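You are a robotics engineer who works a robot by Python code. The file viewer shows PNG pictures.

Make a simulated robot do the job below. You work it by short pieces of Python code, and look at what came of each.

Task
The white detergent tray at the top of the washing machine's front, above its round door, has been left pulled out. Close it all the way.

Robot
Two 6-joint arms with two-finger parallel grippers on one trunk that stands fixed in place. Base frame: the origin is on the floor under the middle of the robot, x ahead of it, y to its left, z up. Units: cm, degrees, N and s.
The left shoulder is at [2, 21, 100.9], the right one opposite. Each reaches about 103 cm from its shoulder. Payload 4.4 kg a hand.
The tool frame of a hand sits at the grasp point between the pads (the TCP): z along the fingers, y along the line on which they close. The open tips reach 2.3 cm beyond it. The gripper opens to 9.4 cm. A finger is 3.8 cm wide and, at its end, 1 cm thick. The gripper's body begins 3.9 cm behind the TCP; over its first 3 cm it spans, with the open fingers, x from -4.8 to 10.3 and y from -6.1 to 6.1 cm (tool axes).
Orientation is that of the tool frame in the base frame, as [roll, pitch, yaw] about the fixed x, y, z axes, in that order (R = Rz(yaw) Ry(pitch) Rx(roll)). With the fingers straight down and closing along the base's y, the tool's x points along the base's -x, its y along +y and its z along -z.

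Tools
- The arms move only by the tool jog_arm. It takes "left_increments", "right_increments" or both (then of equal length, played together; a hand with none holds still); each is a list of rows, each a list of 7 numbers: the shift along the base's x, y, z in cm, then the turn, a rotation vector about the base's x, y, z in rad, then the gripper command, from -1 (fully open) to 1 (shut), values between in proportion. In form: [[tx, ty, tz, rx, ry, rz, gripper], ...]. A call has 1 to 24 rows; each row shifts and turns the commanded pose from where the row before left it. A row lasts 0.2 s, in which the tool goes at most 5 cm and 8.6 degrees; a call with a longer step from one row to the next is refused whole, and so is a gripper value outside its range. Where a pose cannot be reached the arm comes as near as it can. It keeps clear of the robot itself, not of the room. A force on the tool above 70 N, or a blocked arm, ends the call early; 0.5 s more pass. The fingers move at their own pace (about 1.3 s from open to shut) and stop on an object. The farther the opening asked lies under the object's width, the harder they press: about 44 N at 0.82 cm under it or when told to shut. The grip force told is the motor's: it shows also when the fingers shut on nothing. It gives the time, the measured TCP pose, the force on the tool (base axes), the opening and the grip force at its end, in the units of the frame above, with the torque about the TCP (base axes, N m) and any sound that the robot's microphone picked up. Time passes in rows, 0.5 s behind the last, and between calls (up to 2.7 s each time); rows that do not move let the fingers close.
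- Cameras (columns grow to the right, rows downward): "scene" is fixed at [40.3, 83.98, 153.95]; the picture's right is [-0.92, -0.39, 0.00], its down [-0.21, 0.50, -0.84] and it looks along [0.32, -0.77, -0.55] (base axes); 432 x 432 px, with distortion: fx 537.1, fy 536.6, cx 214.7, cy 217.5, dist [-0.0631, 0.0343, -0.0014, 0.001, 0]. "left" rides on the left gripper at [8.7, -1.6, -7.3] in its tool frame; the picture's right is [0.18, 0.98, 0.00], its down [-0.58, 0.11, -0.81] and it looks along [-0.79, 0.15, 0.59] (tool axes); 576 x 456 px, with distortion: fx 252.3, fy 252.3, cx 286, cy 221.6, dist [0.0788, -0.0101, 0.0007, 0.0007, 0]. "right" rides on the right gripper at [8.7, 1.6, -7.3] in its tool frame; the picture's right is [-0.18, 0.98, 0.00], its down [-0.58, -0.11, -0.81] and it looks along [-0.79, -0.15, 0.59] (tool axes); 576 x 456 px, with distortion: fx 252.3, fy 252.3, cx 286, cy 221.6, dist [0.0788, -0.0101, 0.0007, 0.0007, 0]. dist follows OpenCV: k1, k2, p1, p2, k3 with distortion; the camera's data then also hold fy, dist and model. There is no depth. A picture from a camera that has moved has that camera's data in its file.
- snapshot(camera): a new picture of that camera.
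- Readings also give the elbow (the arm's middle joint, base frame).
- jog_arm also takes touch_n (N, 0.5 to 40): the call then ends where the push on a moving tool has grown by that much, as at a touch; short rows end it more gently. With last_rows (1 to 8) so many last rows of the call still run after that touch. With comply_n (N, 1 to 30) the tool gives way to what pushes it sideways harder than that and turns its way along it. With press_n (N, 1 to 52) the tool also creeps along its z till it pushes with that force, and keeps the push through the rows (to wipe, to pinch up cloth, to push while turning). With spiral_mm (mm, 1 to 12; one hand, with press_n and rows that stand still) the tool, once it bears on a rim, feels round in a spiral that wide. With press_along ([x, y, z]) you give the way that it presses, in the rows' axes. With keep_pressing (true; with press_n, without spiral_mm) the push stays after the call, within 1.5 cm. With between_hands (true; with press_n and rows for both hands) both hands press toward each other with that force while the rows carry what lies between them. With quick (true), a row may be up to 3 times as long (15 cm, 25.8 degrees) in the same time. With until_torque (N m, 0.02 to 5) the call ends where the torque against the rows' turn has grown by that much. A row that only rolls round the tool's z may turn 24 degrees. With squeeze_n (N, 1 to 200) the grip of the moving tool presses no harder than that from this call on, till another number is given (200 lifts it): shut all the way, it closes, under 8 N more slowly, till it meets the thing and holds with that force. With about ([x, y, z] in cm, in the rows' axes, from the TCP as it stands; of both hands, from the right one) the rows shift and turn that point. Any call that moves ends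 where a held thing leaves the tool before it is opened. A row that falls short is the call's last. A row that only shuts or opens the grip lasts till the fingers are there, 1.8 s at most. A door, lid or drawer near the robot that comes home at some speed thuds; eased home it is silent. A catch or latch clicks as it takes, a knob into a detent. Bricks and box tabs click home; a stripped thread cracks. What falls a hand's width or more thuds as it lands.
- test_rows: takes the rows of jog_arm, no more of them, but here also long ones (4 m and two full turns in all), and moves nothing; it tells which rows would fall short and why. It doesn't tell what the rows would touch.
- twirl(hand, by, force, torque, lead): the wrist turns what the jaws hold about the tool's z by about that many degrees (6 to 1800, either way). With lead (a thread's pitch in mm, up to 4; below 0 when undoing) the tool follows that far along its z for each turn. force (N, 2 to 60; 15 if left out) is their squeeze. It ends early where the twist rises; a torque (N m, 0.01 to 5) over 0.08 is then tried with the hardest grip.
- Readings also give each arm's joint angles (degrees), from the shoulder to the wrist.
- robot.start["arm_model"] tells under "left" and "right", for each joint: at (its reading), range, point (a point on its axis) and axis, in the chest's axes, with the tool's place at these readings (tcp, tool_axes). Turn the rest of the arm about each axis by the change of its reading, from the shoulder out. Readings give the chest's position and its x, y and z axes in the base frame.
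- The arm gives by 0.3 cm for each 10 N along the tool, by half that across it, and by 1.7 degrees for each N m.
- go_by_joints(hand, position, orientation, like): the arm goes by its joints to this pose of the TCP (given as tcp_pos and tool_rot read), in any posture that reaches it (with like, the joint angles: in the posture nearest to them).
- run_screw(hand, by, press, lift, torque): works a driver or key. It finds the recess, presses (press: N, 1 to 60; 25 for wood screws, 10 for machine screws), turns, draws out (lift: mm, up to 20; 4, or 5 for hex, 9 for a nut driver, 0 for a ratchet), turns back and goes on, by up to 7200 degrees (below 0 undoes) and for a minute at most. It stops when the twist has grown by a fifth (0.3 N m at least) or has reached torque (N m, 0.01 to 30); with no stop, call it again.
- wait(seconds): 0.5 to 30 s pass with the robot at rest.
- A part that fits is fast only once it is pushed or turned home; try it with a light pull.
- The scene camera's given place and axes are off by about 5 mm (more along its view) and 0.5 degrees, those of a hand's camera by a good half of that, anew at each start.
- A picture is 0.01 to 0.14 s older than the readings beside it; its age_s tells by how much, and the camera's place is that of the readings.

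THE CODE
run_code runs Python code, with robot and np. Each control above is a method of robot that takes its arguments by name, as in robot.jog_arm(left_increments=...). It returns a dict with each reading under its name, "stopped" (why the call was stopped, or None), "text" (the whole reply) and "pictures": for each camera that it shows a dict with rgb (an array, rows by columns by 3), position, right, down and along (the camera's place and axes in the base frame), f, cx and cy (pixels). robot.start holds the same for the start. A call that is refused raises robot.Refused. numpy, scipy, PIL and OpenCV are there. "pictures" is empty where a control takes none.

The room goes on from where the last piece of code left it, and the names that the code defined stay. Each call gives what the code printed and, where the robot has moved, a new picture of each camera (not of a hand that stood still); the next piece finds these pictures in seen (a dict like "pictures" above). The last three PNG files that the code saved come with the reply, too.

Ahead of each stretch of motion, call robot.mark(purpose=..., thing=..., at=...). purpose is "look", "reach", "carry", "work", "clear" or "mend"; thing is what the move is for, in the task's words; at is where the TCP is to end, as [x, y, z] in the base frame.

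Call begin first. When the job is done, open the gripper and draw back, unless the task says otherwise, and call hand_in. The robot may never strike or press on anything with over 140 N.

Request:
begin()

```text
The code runs in /workdir/runs/start0.
time_s: 0.0
left_tcp_pos: [60.44, 25.73, 100.2]
left_tool_rot: [180.0, -0.1, -180.0]
left_ft_force: [-0.7, -0.4, -0.3]
left_torque: [-0.01, 0.0, -0.02]
left_finger_gap: 9.4
left_grip_force: 0.1
left_joint angles: [-7.6, 29.7, 0.0, 105.0, -25.9, 51.0, 25.1]
left_elbow: [28.47, 30.94, 138.22]
right_tcp_pos: [70.43, -22.69, 101.18]
right_tool_rot: [-180.0, 0.1, 179.9]
right_ft_force: [0.9, -0.4, -0.1]
right_torque: [0.02, 0.0, 0.01]
right_finger_gap: 9.42
right_grip_force: 0.0
right_joint angles: [-9.2, 41.0, 0.0, 83.0, -22.7, 61.4, 21.1]
right_elbow: [35.21, -26.97, 133.51]
chest position: [-0.02, 0.04, 100.85]
chest axes: [[1.0, 0.0, 0.0], [0.0, 1.0, 0.0], [0.0, 0.0, 1.0]]
at 0 s; pictures: scene, right, left
```

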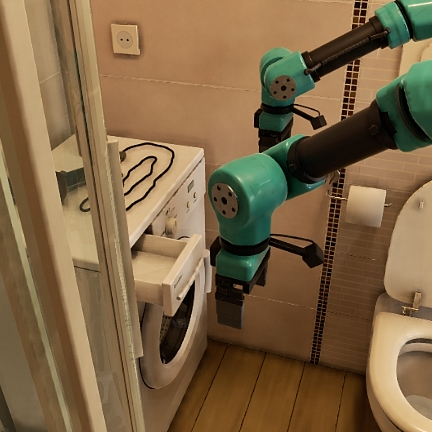

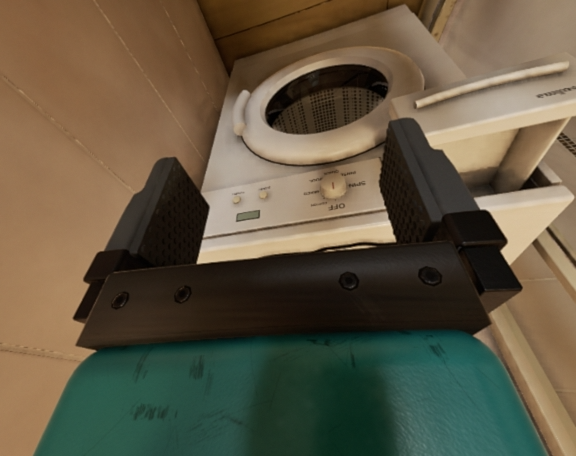

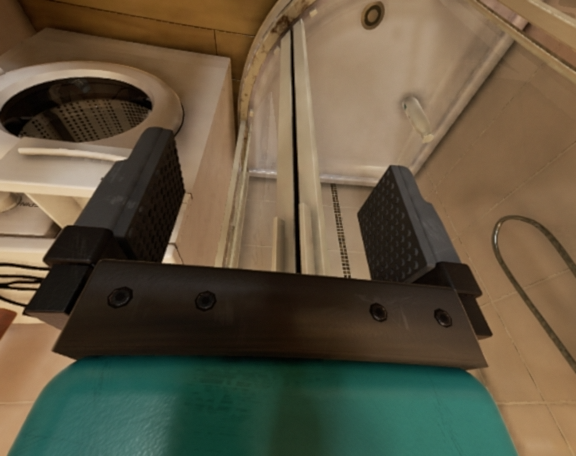

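```python
from PIL import Image
import cv2
P=robot.start['pictures']
for k,v in P.items():
    print(k,{a:b for a,b in v.items() if a!='rgb'})
    im=Image.fromarray(v['rgb']); im.resize((im.width*2,im.height*2),Image.LANCZOS).save(f'{k}.png')
print(robot.start['arm_model'])
```

```text
scene {'position': array([ 40.3 ,  83.98, 153.95]), 'right': array([-0.9222, -0.3868,  0.    ]), 'down': array([-0.211 ,  0.5031, -0.8381]), 'along': array([ 0.3241, -0.7729, -0.5456]), 'f': 537.1, 'cx': 214.7, 'cy': 217.5, 'fy': 536.6, 'dist': array([-0.0631,  0.0343, -0.0014,  0.001 ,  0.    ]), 'model': 'radial', 'age_s': 0.099}
right {'position': array([ 61.75, -21.13, 108.55]), 'right': array([ 0.1841,  0.9829, -0.0012]), 'down': array([ 0.5819, -0.108 ,  0.8061]), 'along': array([ 0.7921, -0.1492, -0.5918]), 'f': 252.3, 'cx': 286.0, 'cy': 221.6, 'fy': 252.3, 'dist': array([ 0.0788, -0.0101,  0.0007,  0.0007,  0.    ]), 'model': 'radial', 'age_s': 0.124}
left {'position': array([ 51.7 ,  24.09, 107.56]), 'right': array([-1.846e-01,  9.828e-01,  6.000e-04]), 'down': array([0.5808, 0.1086, 0.8068]), 'along': array([ 0.7928,  0.1494, -0.5908]), 'f': 252.3, 'cx': 286.0, 'cy': 221.6, 'fy': 252.3, 'dist': array([ 0.0788, -0.0101,  0.0007,  0.0007,  0.    ]), 'model': 'radial', 'age_s': 0.106}
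{'left': {'at': [-7.59, 29.67, 0.0, 105.03, -25.91, 51.04, 25.05], 'range': [[-129.0, 129.0], [-84.0, 118.0], [0.0, 0.0], [2.0, 147.0], [-164.0, 164.0], [-115.0, 115.0], [-172.0, 172.0]], 'point': [[2.0, 14.84, -16.77], [2.0, 20.96, 0.0], [8.88, 24.28, 11.76], [28.48, 30.88, 37.47], [39.69, 27.62, 32.89], [60.43, 25.72, 17.06], [60.43, 25.72, 10.06]], 'axis': [[0.0, 0.3429, 0.9394], [0.1322, 0.9311, -0.3399], [0.0, 0.0, 0.0], [0.1322, 0.9311, -0.3399], [-0.7046, 0.3294, 0.6286], [0.4235, 0.9059, -0.0001], [-0.0002, 0.0002, 1.0]], 'slides': [False, False, False, False, False, False, False], 'tcp': [60.43, 25.72, -0.64], 'tool_axes': [[-1.0, 0.0001, -0.0002], [0.0001, 1.0, -0.0001], [0.0002, -0.0002, -1.0]]}, 'right': {'at': [-9.23, 40.98, 0.0, 82.97, -22.67, 61.39, 21.13], 'range': [[-129.0, 129.0], [-84.0, 118.0], [0.0, 0.0], [2.0, 147.0], [-164.0, 164.0], [-115.0, 115.0], [-172.0, 172.0]], 'point': [[2.0, -14.84, -16.77], [2.0, -20.96, 0.0], [11.08, -23.21, 10.45], [35.32, -27.06, 32.49], [47.29, -24.13, 30.14], [70.46, -22.74, 18.08], [70.46, -22.74, 11.08]], 'axis': [[0.0, 0.3429, -0.9394], [-0.1605, 0.9272, 0.3385], [0.0, 0.0, 0.0], [-0.1605, 0.9272, 0.3385], [0.8188, 0.3165, -0.4789], [-0.3605, 0.9328, 0.0001], [0.0, 0.0001, -1.0]], 'slides': [False, False, False, False, False, False, False], 'tcp': [70.46, -22.74, 0.38], 'tool_axes': [[-1.0, 0.0, 0.0], [0.0, 1.0, 0.0001], [0.0, 0.0001, -1.0]]}}
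at 0 s; pictures: scene.png, right.png, left.png
```

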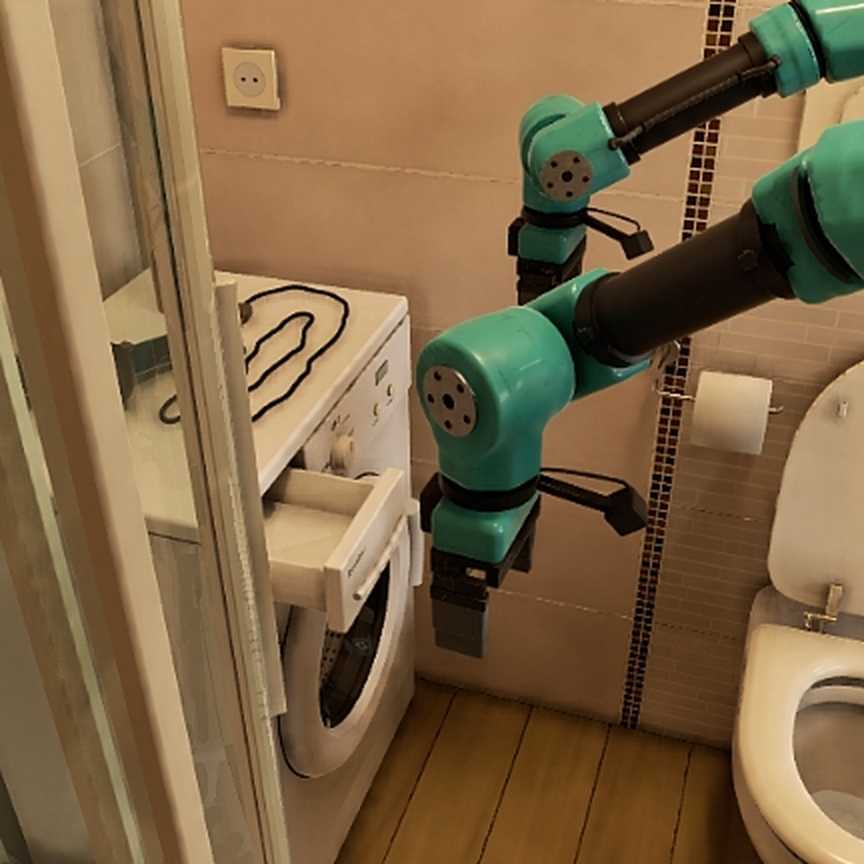

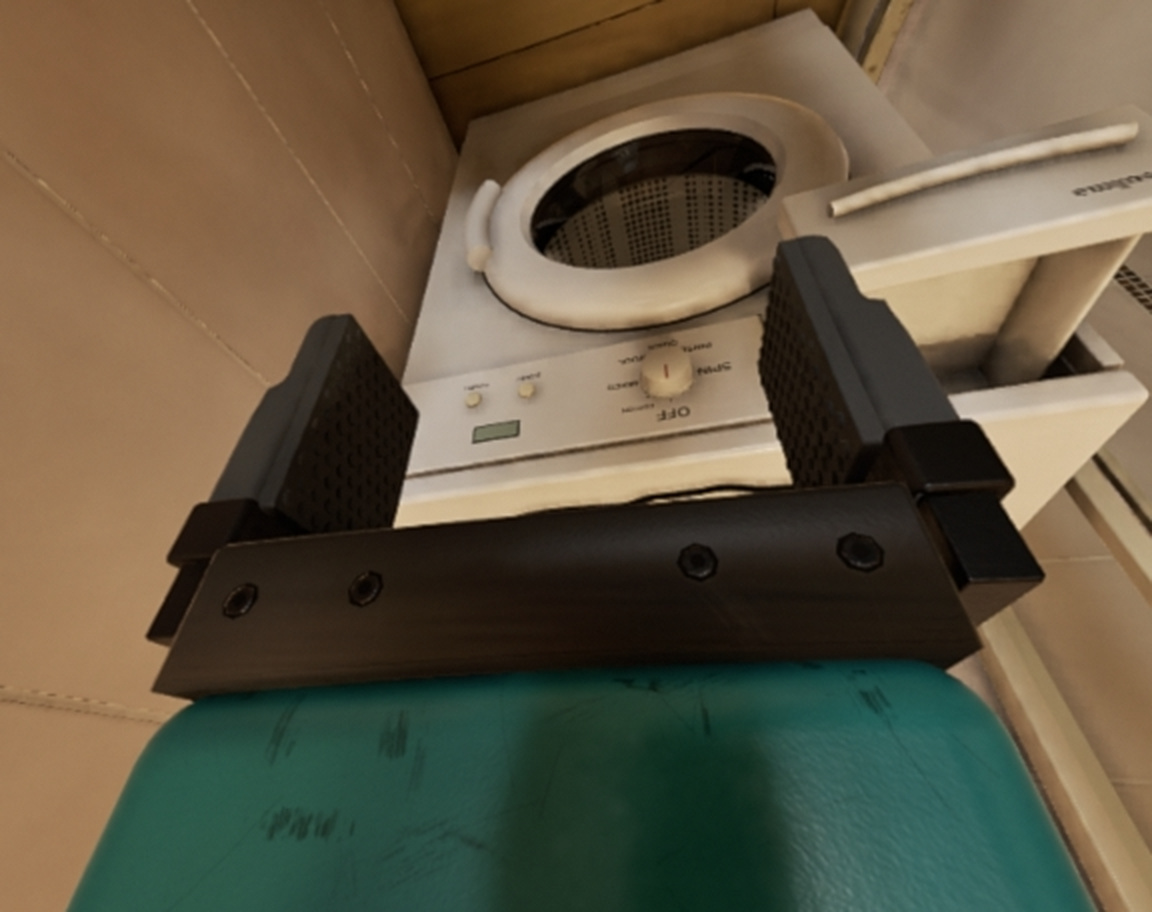

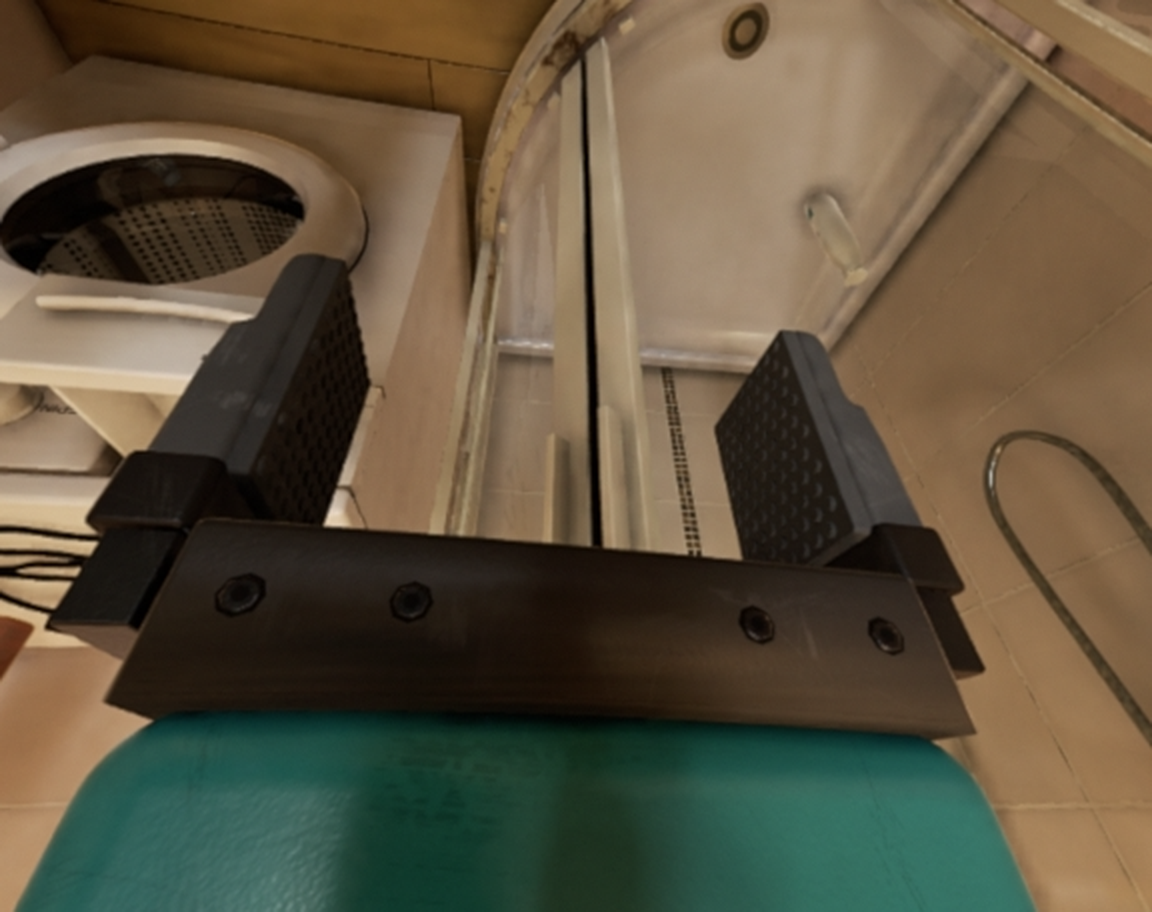

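```python
def crop(p,box,s,name):
    im=Image.fromarray(p['rgb']).crop(box); im=im.resize((im.width*s,im.height*s),Image.BICUBIC)
    a=np.array(im)
    for x in range((box[0]//10+1)*10,box[2],10):
        X=int((x-box[0]+.5)*s); cv2.line(a,(X,0),(X,8),(0,255,255),1)
        if x%20==0: cv2.putText(a,str(x),(X-12,20),0,.4,(0,255,255),1)
    for y in range((box[1]//10+1)*10,box[3],10):
        Y=int((y-box[1]+.5)*s); cv2.line(a,(0,Y),(8,Y),(0,255,255),1)
        if y%20==0: cv2.putText(a,str(y),(10,Y+4),0,.4,(0,255,255),1)
    Image.fromarray(a).save(name)
def ray(p,uv):
    K=np.array([[p['f'],0,p['cx']],[0,p.get('fy',p['f']),p['cy']],[0,0,1]])
    n=cv2.undistortPoints(np.array([[uv]],float),K,np.array(p['dist']))[0,0]
    d=n[0]*p['right']+n[1]*p['down']+p['along']; return np.array(p['position']),d/np.linalg.norm(d)
def tri(*obs):
    A=np.zeros((3,3));b=np.zeros(3);R=[ray(p,uv) for p,uv in obs]
    for o,d in R:
        M=np.eye(3)-np.outer(d,d);A+=M;b+=M@o
    X=np.linalg.solve(A,b)
    return X.round(2),[round(float(np.linalg.norm(np.cross(X-o,d))),2) for o,d in R]
def proj(p,X):
    v=np.array(X,float)-p['position']; c=np.array([v@p['right'],v@p['down'],v@p['along']])
    K=np.array([[p['f'],0,p['cx']],[0,p.get('fy',p['f']),p['cy']],[0,0,1]])
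    return cv2.projectPoints(c.reshape(1,3),np.zeros(3),np.zeros(3),K,np.array(p['dist']))[0][0,0]
crop(P['scene'],(110,200,230,330),8,'a.png')
crop(P['right'],(370,30,576,220),5,'b.png')
crop(P['left'],(0,110,210,280),5,'c.png')
```

```text
at 0 s; pictures: a.png, b.png, c.png
```

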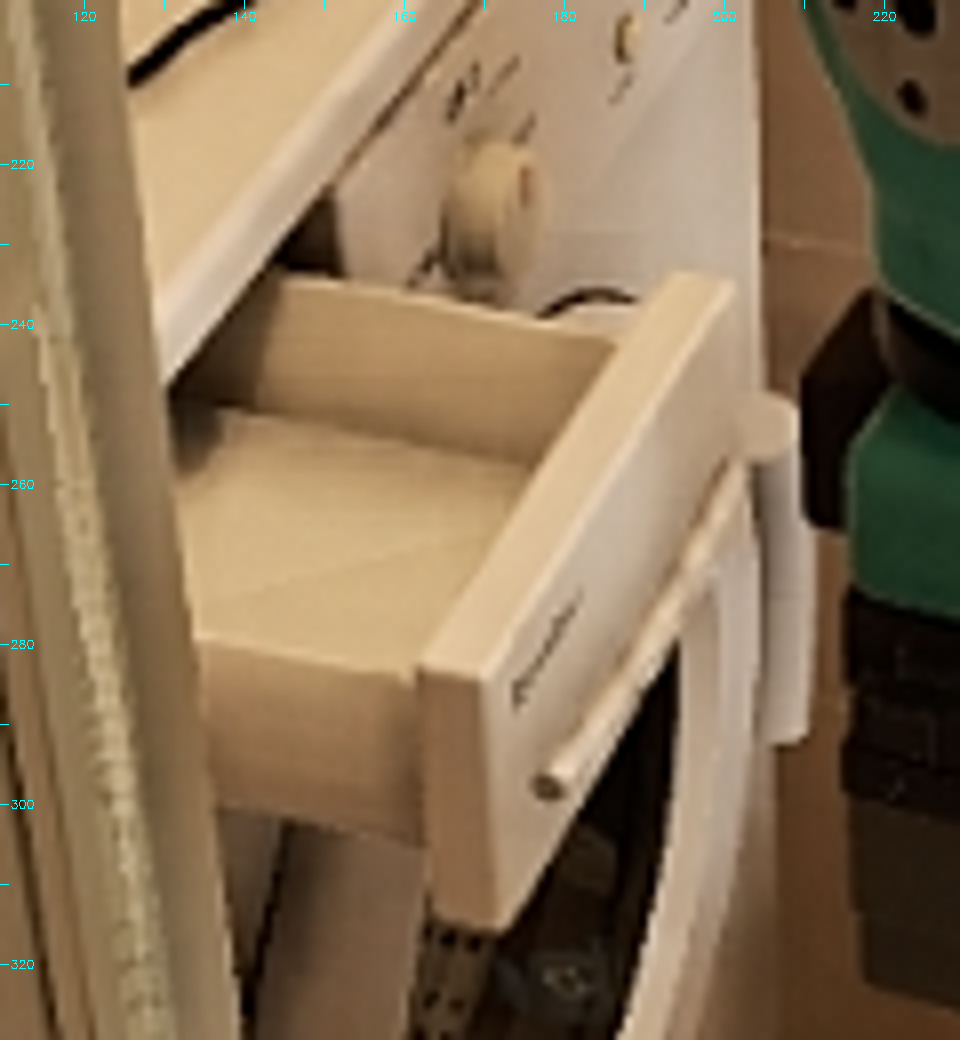

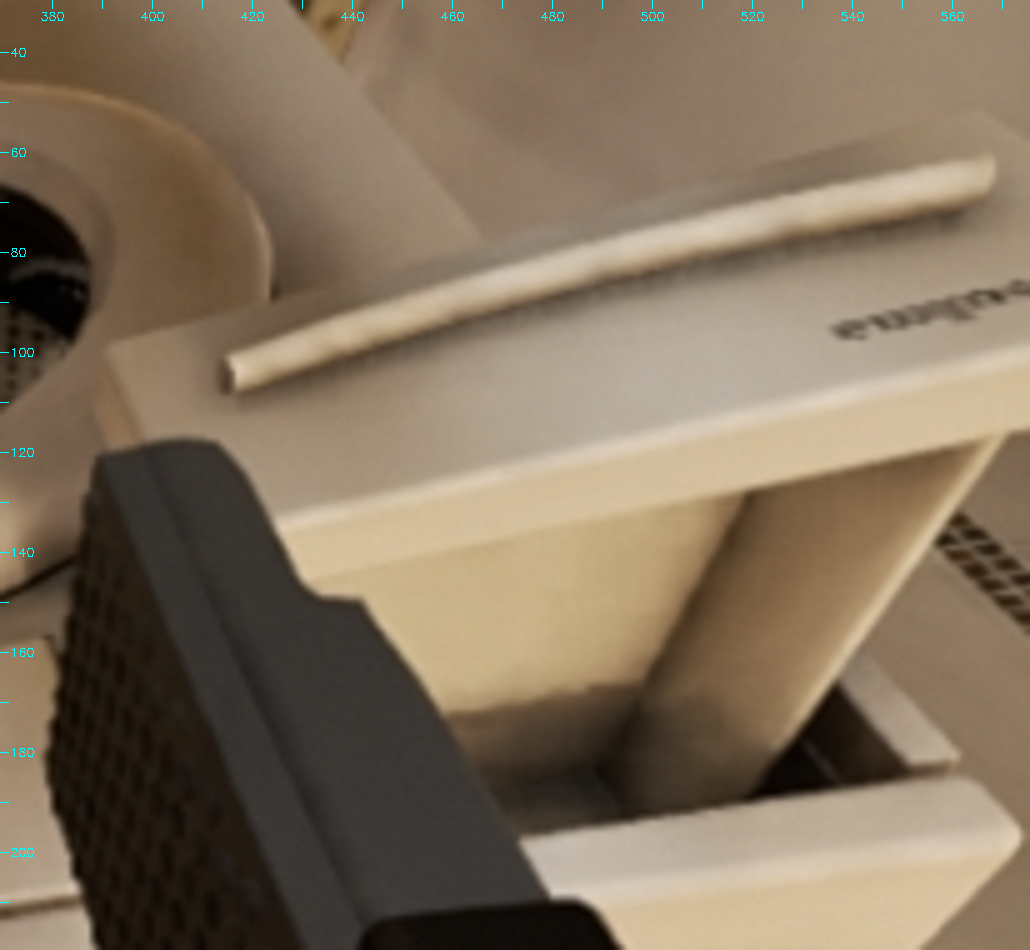

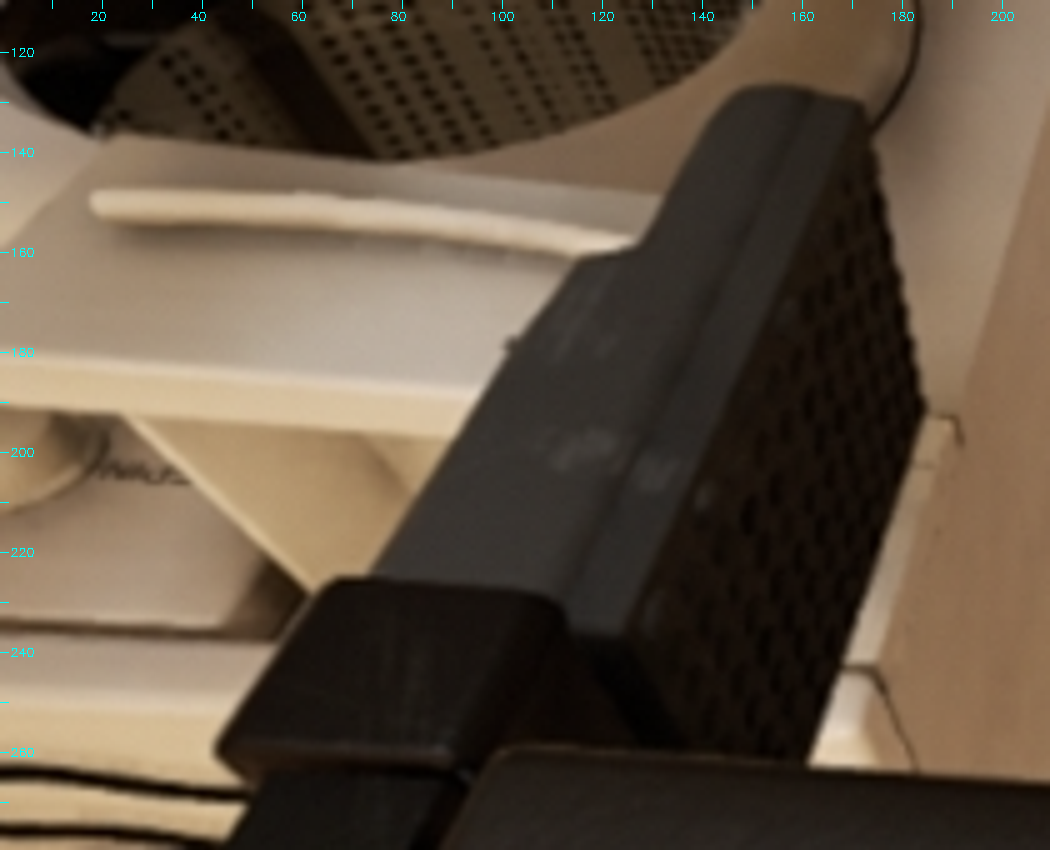

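```python
S,R_,L=P['scene'],P['right'],P['left']
print('handle -y',tri((R_,(415.5,104.3)),(L,(18,150))), tri((R_,(415.5,104.3)),(L,(18,150)),(S,(202,257.5))))
print('handle +y',tri((R_,(568,64)),(S,(178,297.5))))
print('front bottom -y',tri((R_,(391,99.5)),(L,(22.5,136))))
print('front bottom +y',tri((R_,(566,52)),(S,(172,315.5))))
print('logo end',tri((R_,(536,96)),(L,(101,178.5)),(S,(182,274.5))))
print('washer bottom +y',tri((R_,(405,4)),(L,(229.5,57))))
print('washer bottom -y',tri((R_,(234,60)),(L,(47,27.5)),(S,(207,346))))
print('panel top +y',tri((R_,(561,181)),(L,(175,243))))
print('slot top -y',tri((S,(150.7,223)),(L,(44,234.5))))
print('knob',tri((S,(175,223)),(R_,(332.5,185))))
print('display',tri((S,(190.5,186.5)),(R_,(248,215.5))))
print('btn1',tri((S,(196,195)),(R_,(236.5,199.5))))
print('btn2',tri((S,(189,204.5)),(R_,(263.5,194.5))))
def hit(p,uv,ax,val):
    o,d=ray(p,uv); return (o+d*(val-o[ax])/d[ax]).round(2)
```

```text
handle -y (array([82.53, -8.24, 77.01]), [0.23, 0.23]) (array([82.41, -8.21, 76.95]), [0.12, 0.36, 0.27])
handle +y (array([81.29,  6.65, 76.66]), [0.0, 0.0])
front bottom -y (array([ 83.53, -10.18,  73.13]), [0.15, 0.15])
front bottom +y (array([81.92,  8.72, 73.  ]), [0.05, 0.05])
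logo end (array([82.29,  2.88, 80.12]), [0.23, 0.51, 0.32])
washer bottom +y (array([96.38, 11.22,  1.26]), [0.25, 0.25])
washer bottom -y (array([100.15, -48.28,   1.12]), [0.35, 0.98, 1.16])
panel top +y (array([95.31, 11.27, 82.24]), [0.47, 0.47])
slot top -y (array([95.79, -8.77, 82.83]), [0.09, 0.09])
knob (array([ 94.75, -19.02,  76.84]), [0.14, 0.14])
display (array([ 97.9 , -35.31,  78.68]), [0.34, 0.34])
btn1 (array([ 97.54, -38.01,  74.49]), [0.35, 0.35])
btn2 (array([ 97.09, -32.29,  74.54]), [0.3, 0.3])
at 0 s; pictures: none, as the robot has not moved
```

```python
from scipy.spatial.transform import Rotation as Rot
from scipy.optimize import least_squares
print('top corners', hit(S,(170,283.5),1,8.72), hit(S,(201,234.5),1,-10.2), hit(S,(161.5,282.5),1,8.85))
print('side wall top', hit(S,(144,233.5),2,80.3), hit(S,(186,241.5),2,80.3), hit(R_,(569,117),2,80.3), hit(R_,(528,175),2,80.3), hit(L,(24.5,193),2,80.3), hit(L,(61,227),2,80.3))
print('front top edge', hit(R_,(426,134.5),2,82.3), hit(R_,(574,101),2,82.3), hit(L,(1,182),2,82.3), hit(L,(93,188.5),2,82.3))
def fk(side,q):
    m=robot.start['arm_model'][side]; p=np.array(m['tcp']); A=np.array(m['tool_axes']).T; e=np.array(m['point'][3])
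    for i in range(6,-1,-1):
        ax=np.array(m['axis'][i]); 
        if not ax.any(): continue
        r=Rot.from_rotvec(ax/np.linalg.norm(ax)*np.radians(q[i]-m['at'][i])).as_matrix(); c=np.array(m['point'][i])
        p=c+r@(p-c); A=r@A
        if i<3: e=c+r@(e-c)
    return p+[0,0,100.85],A,e+[0,0,100.85]
def ik(side,p,A,q0):
    def f(q):
        a,B,_=fk(side,q); return np.r_[a-p,30*Rot.from_matrix(B@A.T).as_rotvec(),1e-4*(q-q0)]
    s=least_squares(f,q0); return s.x,np.linalg.norm(s.fun[:6])
def ori(down,yaw):
    return (Rot.from_euler('z',yaw,degrees=True)*Rot.from_euler('y',-(90-down),degrees=True)).as_matrix()@np.diag([-1,1,-1.])
n=np.array([np.cos(np.radians(4)),np.sin(np.radians(4)),0])
face=np.array([82.6,-0.75,80.2])
for side in ['right']:
  p0=np.array(robot.start[side+'_tcp_pos']);A0=Rot.from_euler('xyz',robot.start[side+'_tool_rot'],degrees=True).as_matrix()
  for down in (15,30,40,45):
    A=ori(down,4); q=np.array(robot.start['arm_model'][side]['at']); rv=Rot.from_matrix(A@A0.T).as_rotvec()
    print(side,down)
    pre=face-5.5*n
    for t in np.linspace(0,1,13)[1:]:
        q,e=ik(side,p0+(pre-p0)*t,Rot.from_rotvec(rv*t).as_matrix()@A0,q)
        if round(t*12)%3==0: print('  ',round(t,2),q.round(0),round(e,2))
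    for d in (4,8,12,16,17.5):
        q,e=ik(side,pre+d*n,A,q); print('  push',d,q.round(0),round(e,2),fk(side,q)[2].round(0))
```

```text
top corners [81.89  8.72 81.99] [ 83.28 -10.2   81.82] [83.81  8.85 81.73]
side wall top [97.01 -7.25 80.3 ] [86.27 -8.19 80.3 ] [85.52  7.37 80.3 ] [94.74  8.06 80.3 ] [88.32 -8.87 80.3 ] [97.25 -8.29 80.3 ]
front top edge [82.93 -8.47 82.3 ] [81.92  4.63 82.3 ] [83.79 -7.96 82.3 ] [82.86  2.67 82.3 ]
right 15
   0.25 [-11.  41.   0.  99. -44.  32.  43.] 0.0
   0.5 [  -5.   46.    0.  108. -123.   21.  116.] 0.0
   0.75 [  -4.   56.    0.  105. -161.   39.  149.] 0.0
   1.0 [  -5.   69.    0.   97. -173.   61.  157.] 0.0
  push 4 [  -5.   71.    0.   89. -173.   55.  157.] 0.0 [ 47. -21. 113.]
  push 8 [  -5.   73.    0.   80. -172.   49.  156.] 0.0 [ 48. -21. 111.]
  push 12 [  -5.   77.    0.   70. -171.   42.  154.] 0.0 [ 48. -20. 108.]
  push 16 [  -5.   81.    0.   59. -169.   35.  152.] 0.0 [ 49. -18. 105.]
  push 17.5 [  -5.   83.    0.   53. -169.   32.  151.] 0.0 [ 49. -18. 103.]
right 30
   0.25 [-11.  42.   0.  95. -38.  37.  37.] 0.0
   0.5 [ -9.  46.   0. 106. -93.  20.  89.] 0.0
   0.75 [  -6.   54.    0.  104. -144.   28.  136.] 0.0
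   1.0 [  -6.   65.    0.   98. -162.   44.  151.] 0.0
  push 4 [  -6.   67.    0.   90. -160.   39.  148.] 0.0 [ 46. -21. 116.]
  push 8 [  -6.   71.    0.   81. -158.   34.  145.] 0.0 [ 47. -20. 114.]
  push 12 [  -6.   74.    0.   72. -154.   28.  140.] 0.0 [ 48. -19. 111.]
  push 16 [  -7.   79.    0.   60. -146.   23.  132.] 0.0 [ 48. -18. 107.]
  push 17.5 [  -7.   81.    0.   55. -142.   20.  128.] 0.0 [ 49. -17. 106.]
right 40
   0.25 [-11.  43.  -0.  93. -34.  40.  34.] 0.0
   0.5 [-11.  47.  -0. 103. -71.  23.  70.] 0.0
   0.75 [  -8.   54.   -0.  103. -126.   23.  120.] 0.0
   1.0 [  -8.   63.   -0.   97. -151.   34.  142.] 0.0
  push 4 [  -8.   66.    0.   89. -147.   30.  137.] 0.0 [ 46. -21. 117.]
  push 8 [  -8.   69.    0.   81. -140.   25.  130.] 0.0 [ 47. -19. 115.]
  push 12 [  -8.   73.    0.   71. -131.   22.  120.] 0.0 [ 48. -18. 112.]
  push 16 [  -9.   79.    0.   60. -115.   19.  104.] 0.0 [ 48. -16. 108.]
  push 17.5 [ -10.   81.    0.   54. -105.   18.   94.] 0.0 [ 48. -14. 107.]
right 45
   0.25 [-12.  43.  -0.  92. -33.  42.  33.] 0.0
   0.5 [-12.  47.  -0. 100. -61.  25.  61.] 0.0
   0.75 [  -9.   54.   -0.  102. -114.   22.  109.] 0.0
   1.0 [  -8.   63.   -0.   97. -143.   29.  135.] 0.0
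  push 4 [  -9.   66.   -0.   89. -136.   26.  129.] 0.0 [ 46. -20. 118.]
  push 8 [  -9.   69.   -0.   81. -127.   23.  119.] 0.0 [ 47. -19. 115.]
  push 12 [ -10.   73.   -0.   71. -114.   20.  105.] 0.0 [ 47. -17. 112.]
  push 16 [-11.  79.   0.  58. -91.  19.  83.] 0.0 [ 48. -14. 109.]
  push 17.5 [-12.  82.   0.  50. -79.  20.  70.] 0.0 [ 48. -12. 106.]
at 0 s; pictures: none, as the robot has not moved
```

```python
face=np.array([82.6,-0.75,80.4])
pre=face-5.5*n; A=ori(40,4); rv=Rot.from_matrix(A@A0.T).as_rotvec()
N=13; t=np.linspace(0,1,N+1); s=np.diff(t*t*(3-2*t))
rows=[[*((pre-p0)*k),*(rv*k),min(1,-1+2*(i+1)/8)] for i,k in enumerate(s)]
rows=np.array(rows).tolist()
T=robot.test_rows(right_increments=rows+[[*(n*4.3).tolist(),0,0,0,1]]*4)
print(T['text'])
```

```text
every row is in reach
at 0 s; pictures: scene
```

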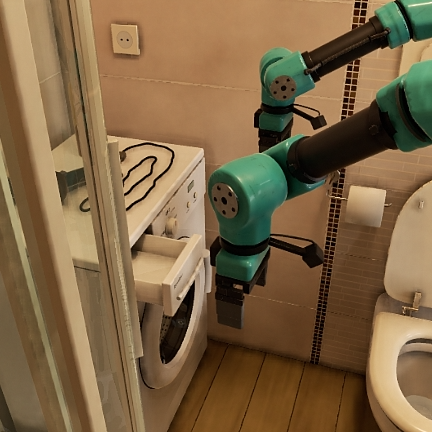

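```python
robot.mark(purpose='reach',thing='white detergent tray',at=pre.round(1).tolist())
r=robot.jog_arm(right_increments=rows)
print(r['text'])
```

```text
time_s: 3.3
left_tcp_pos: [60.44, 25.73, 100.2]
left_tool_rot: [180.0, -0.1, -180.0]
left_ft_force: [-0.3, 0.2, -0.4]
left_torque: [0.01, -0.02, 0.01]
left_finger_gap: 9.4
left_grip_force: 0.0
left_joint angles: [-7.6, 29.7, 0.0, 105.0, -25.9, 51.0, 25.1]
left_elbow: [28.47, 30.94, 138.22]
right_tcp_pos: [77.14, -1.26, 80.46]
right_tool_rot: [179.9, 49.9, -175.9]
right_ft_force: [-0.2, -0.2, -0.9]
right_torque: [0.01, -0.01, 0.01]
right_finger_gap: 0.01
right_grip_force: 30.9
right_joint angles: [-7.6, 63.1, 0.0, 97.5, -150.9, 33.7, 142.2]
right_elbow: [45.23, -21.81, 119.31]
right joints allow a turn about the tool's z of: [30.0, -310.0]
chest position: [-0.02, 0.04, 100.85]
chest axes: [[1.0, 0.0, 0.0], [0.0, 1.0, 0.0], [0.0, 0.0, 1.0]]
at 3 s; pictures: scene, right
```

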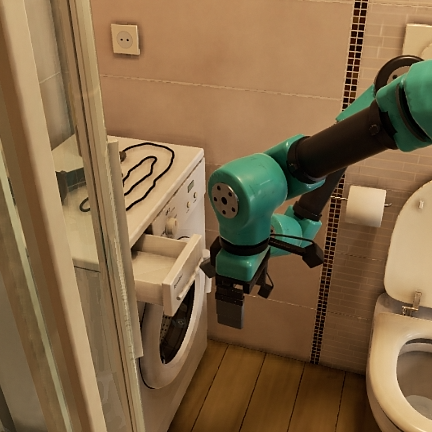

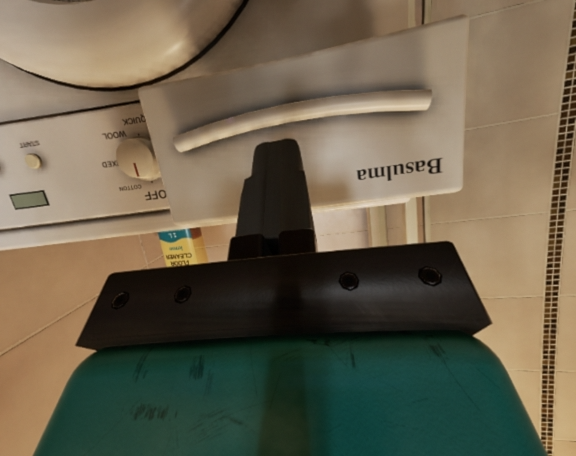

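```python
R2=seen['right']
print('b-y',tri((R2,(138.5,88.5)),(R_,(391,99.5)),(L,(22.5,136))))
print('b+y',tri((R2,(468,15)),(R_,(566,52)),(S,(172,315.5))))
print('t+y',tri((R2,(462,191)),(S,(170,283.5))))
print('t-y',tri((R2,(172,224)),(S,(201,234.5))))
print('h-y',tri((R2,(176,144)),(R_,(415.5,104.3))))
print('h+y',tri((R2,(431,99.5)),(R_,(568,64))))
print('display',tri((R2,(29,199.5)),(R_,(248,215.5))))
print('btn2',tri((R2,(32,161)),(R_,(263.5,194.5))))
crop(seen['scene'],(110,200,290,330),6,'a.png')
crop(R2,(0,0,576,300),2,'b.png')
```

```text
b-y (array([ 83.65, -10.15,  72.88]), [0.18, 0.13, 0.26])
b+y (array([81.89,  8.81, 72.94]), [0.17, 0.12, 0.09])
t+y (array([81.81,  8.9 , 81.92]), [0.18, 0.18])
t-y (array([ 83.31, -10.15,  81.78]), [0.07, 0.07])
h-y (array([82.65, -8.1 , 76.45]), [0.01, 0.01])
h+y (array([81.44,  7.01, 76.42]), [0.11, 0.11])
display (array([ 98.17, -35.43,  78.88]), [0.0, 0.0])
btn2 (array([ 97.54, -32.48,  74.45]), [0.07, 0.07])
at 3 s; pictures: a.png, b.png
```

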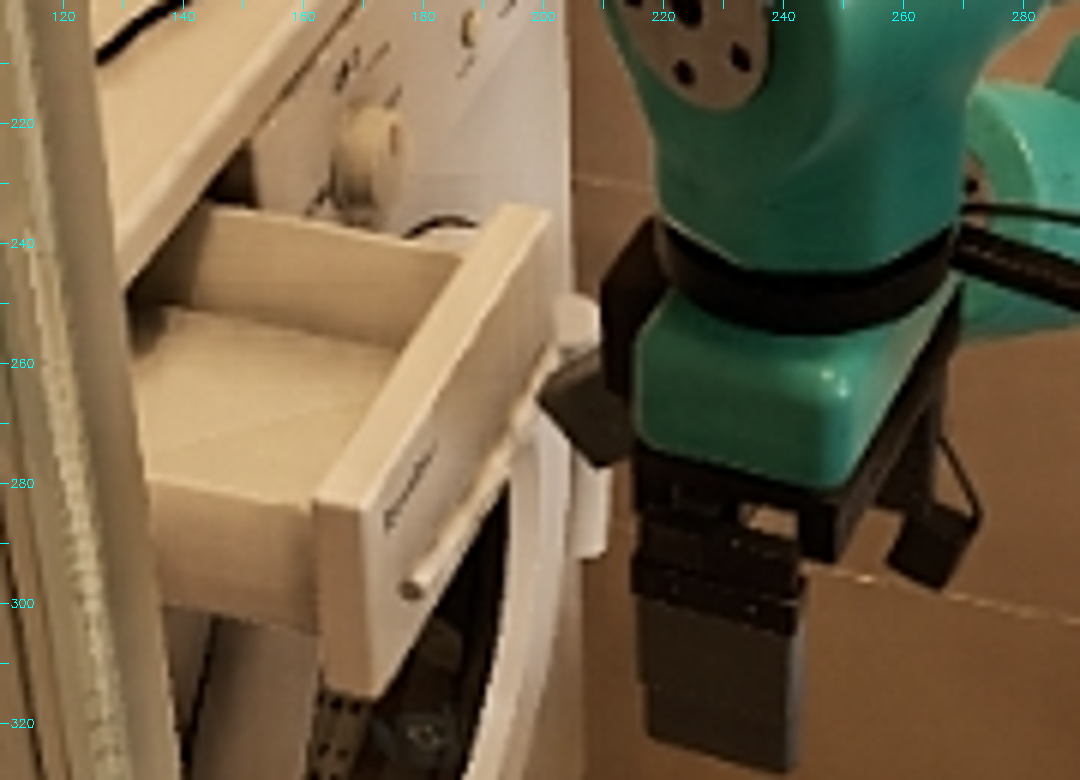

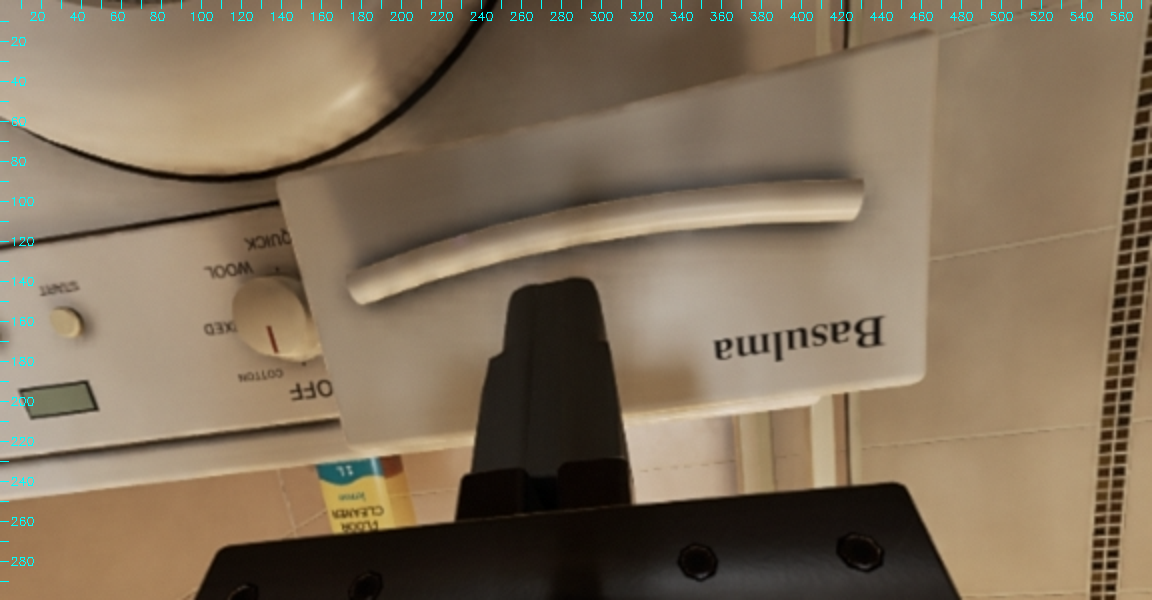

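```python
n=np.array([np.cos(np.radians(4.4)),np.sin(np.radians(4.4)),0])
p=np.array(r['right_tcp_pos'])
robot.mark(purpose='work',thing='white detergent tray',at=(p+15.5*n).round(1).tolist())
steps=[1.0]*14+[0.25]*10
r=robot.jog_arm(right_increments=[[*(n*k).tolist(),0,0,0,1] for k in steps],touch_n=20)
print(r['stopped']);print(r['text'])
```

```text
stopped in row 24 (right hand): the force on the tool changed by as much as was asked; the commanded pose now lies on the row's line, as far along as the tool got
time_s: 11.4
left_tcp_pos: [60.42, 25.77, 100.2]
left_tool_rot: [180.0, -0.1, -180.0]
left_ft_force: [0.8, 0.5, -0.4]
left_torque: [0.02, -0.01, -0.02]
left_finger_gap: 9.4
left_grip_force: 0.2
left_joint angles: [-7.6, 29.7, 0.0, 105.0, -25.9, 51.0, 25.1]
left_elbow: [28.47, 30.94, 138.22]
right_tcp_pos: [92.72, 0.19, 80.64]
right_tool_rot: [179.9, 50.0, -176.0]
right_ft_force: [0.0, 1.3, 0.8]
right_torque: [0.04, 0.0, 0.0]
right_finger_gap: 0.01
right_grip_force: 30.5
right_joint angles: [-9.4, 77.8, 0.0, 61.2, -115.6, 18.9, 105.0]
right_elbow: [47.82, -15.77, 108.89]
right joints allow a turn about the tool's z of: [70.0, -270.0]
chest position: [-0.02, 0.04, 100.85]
chest axes: [[1.0, 0.0003, 0.0], [-0.0003, 1.0, 0.0], [0.0, 0.0, 1.0]]
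heard: click
stopped in row 24 (right hand): the force on the tool changed by as much as was asked; the commanded pose now lies on the row's line, as far along as the tool got
at 11 s; pictures: scene, right
```

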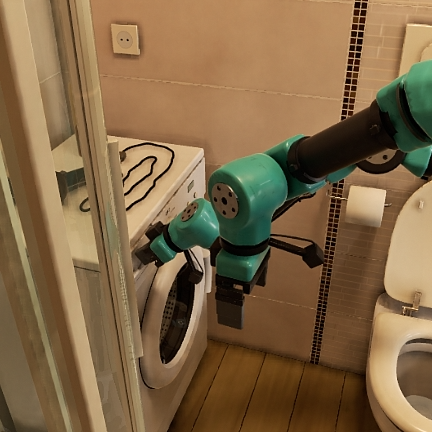

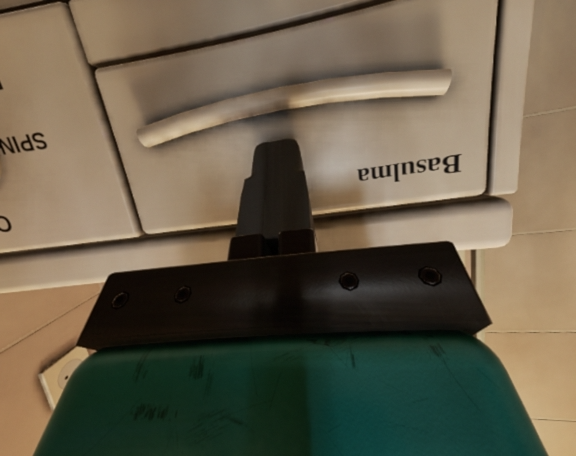

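```python
R3=seen['right']
from scipy.optimize import minimize_scalar
pts=[([83.65,-10.15,72.88],(97,69.5)),([81.81,8.9,81.92],(485,193)),([83.31,-10.15,81.78],(145,234)),([82.65,-8.1,76.45],(140,137)),([81.44,7.01,76.42],(451,82))]
for X,uv in pts:
    m=minimize_scalar(lambda d:np.linalg.norm(proj(R3,np.array(X)+d*n)-uv),bounds=(8,18),method='bounded'); print(round(m.x,2),round(m.fun,1),(np.array(X)+m.x*n).round(2))
crop(R3,(0,0,576,300),2,'b.png')
```

```text
12.86 3.0 [96.48 -9.16 72.88]
13.42 3.1 [95.19  9.93 81.92]
13.11 1.3 [96.38 -9.14 81.78]
12.64 0.4 [95.25 -7.13 76.45]
13.36 0.4 [94.76  8.04 76.42]
at 11 s; pictures: b.png
```

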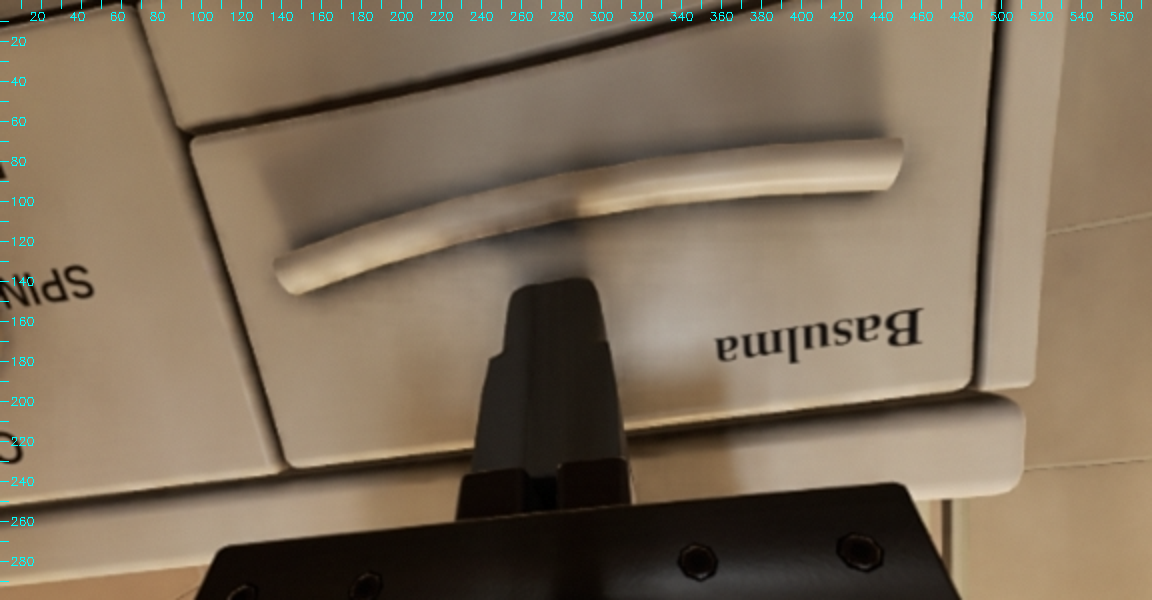

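```python
p=np.array(r['right_tcp_pos']); d=-14*n+np.array([0,0,4])
robot.mark(purpose='clear',thing='white detergent tray',at=(p+d).round(1).tolist())
N=8; t=np.linspace(0,1,N+1); s=np.diff(t*t*(3-2*t)); g=[1,1,.5,0,-.5,-1,-1,-1]
r=robot.jog_arm(right_increments=[[*(d*k).tolist(),0,0,0,gi] for k,gi in zip(s,g)])
print(r['text'])
crop(robot.snapshot(camera='scene')['pictures']['scene'],(100,170,240,320),6,'a.png')
crop(robot.snapshot(camera='left')['pictures']['left'],(0,110,210,280),5,'c.png')
```

```text
time_s: 13.4
left_tcp_pos: [60.44, 25.73, 100.2]
left_tool_rot: [180.0, -0.1, -180.0]
left_ft_force: [0.0, -0.5, 1.3]
left_torque: [-0.03, 0.02, 0.01]
left_finger_gap: 9.4
left_grip_force: 0.1
left_joint angles: [-7.6, 29.7, 0.0, 105.0, -25.9, 51.0, 25.0]
left_elbow: [28.47, 30.94, 138.22]
right_tcp_pos: [78.7, -0.89, 84.69]
right_tool_rot: [-179.6, 50.2, -175.9]
right_ft_force: [0.4, 0.3, 0.0]
right_torque: [-0.01, 0.05, -0.01]
right_finger_gap: 9.38
right_grip_force: 0.1
right_joint angles: [-9.5, 60.4, 0.0, 96.0, -144.4, 30.8, 136.5]
right_elbow: [44.25, -21.07, 121.82]
right joints allow a turn about the tool's z of: [30.0, -310.0]
chest position: [-0.02, 0.04, 100.85]
chest axes: [[1.0, 0.0, 0.0], [0.0, 1.0, 0.0], [0.0, 0.0, 1.0]]
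at 13 s; pictures: scene, right, a.png, c.png
```

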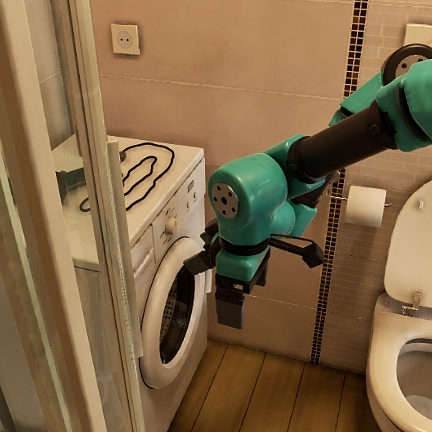

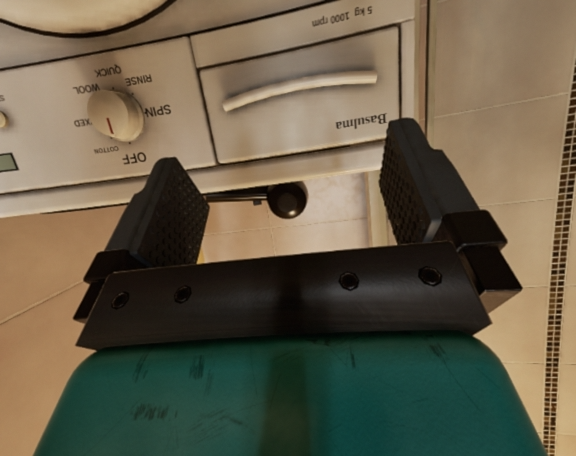

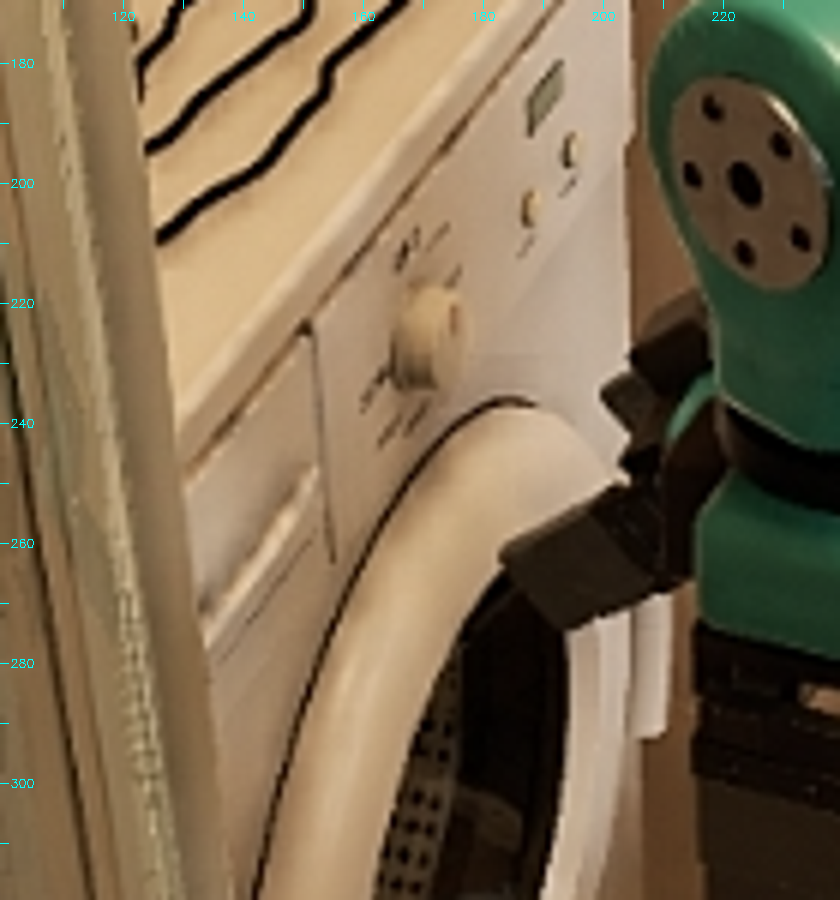

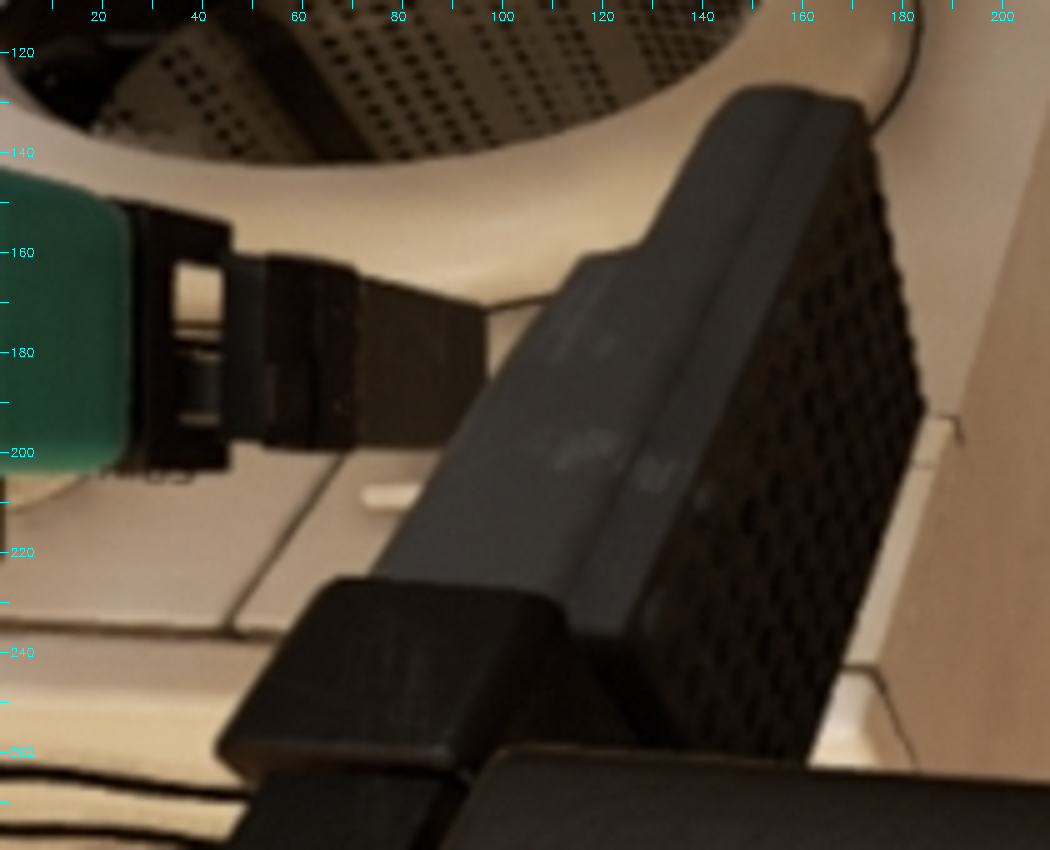

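Request:
hand_in()

```text
Handed in.
```

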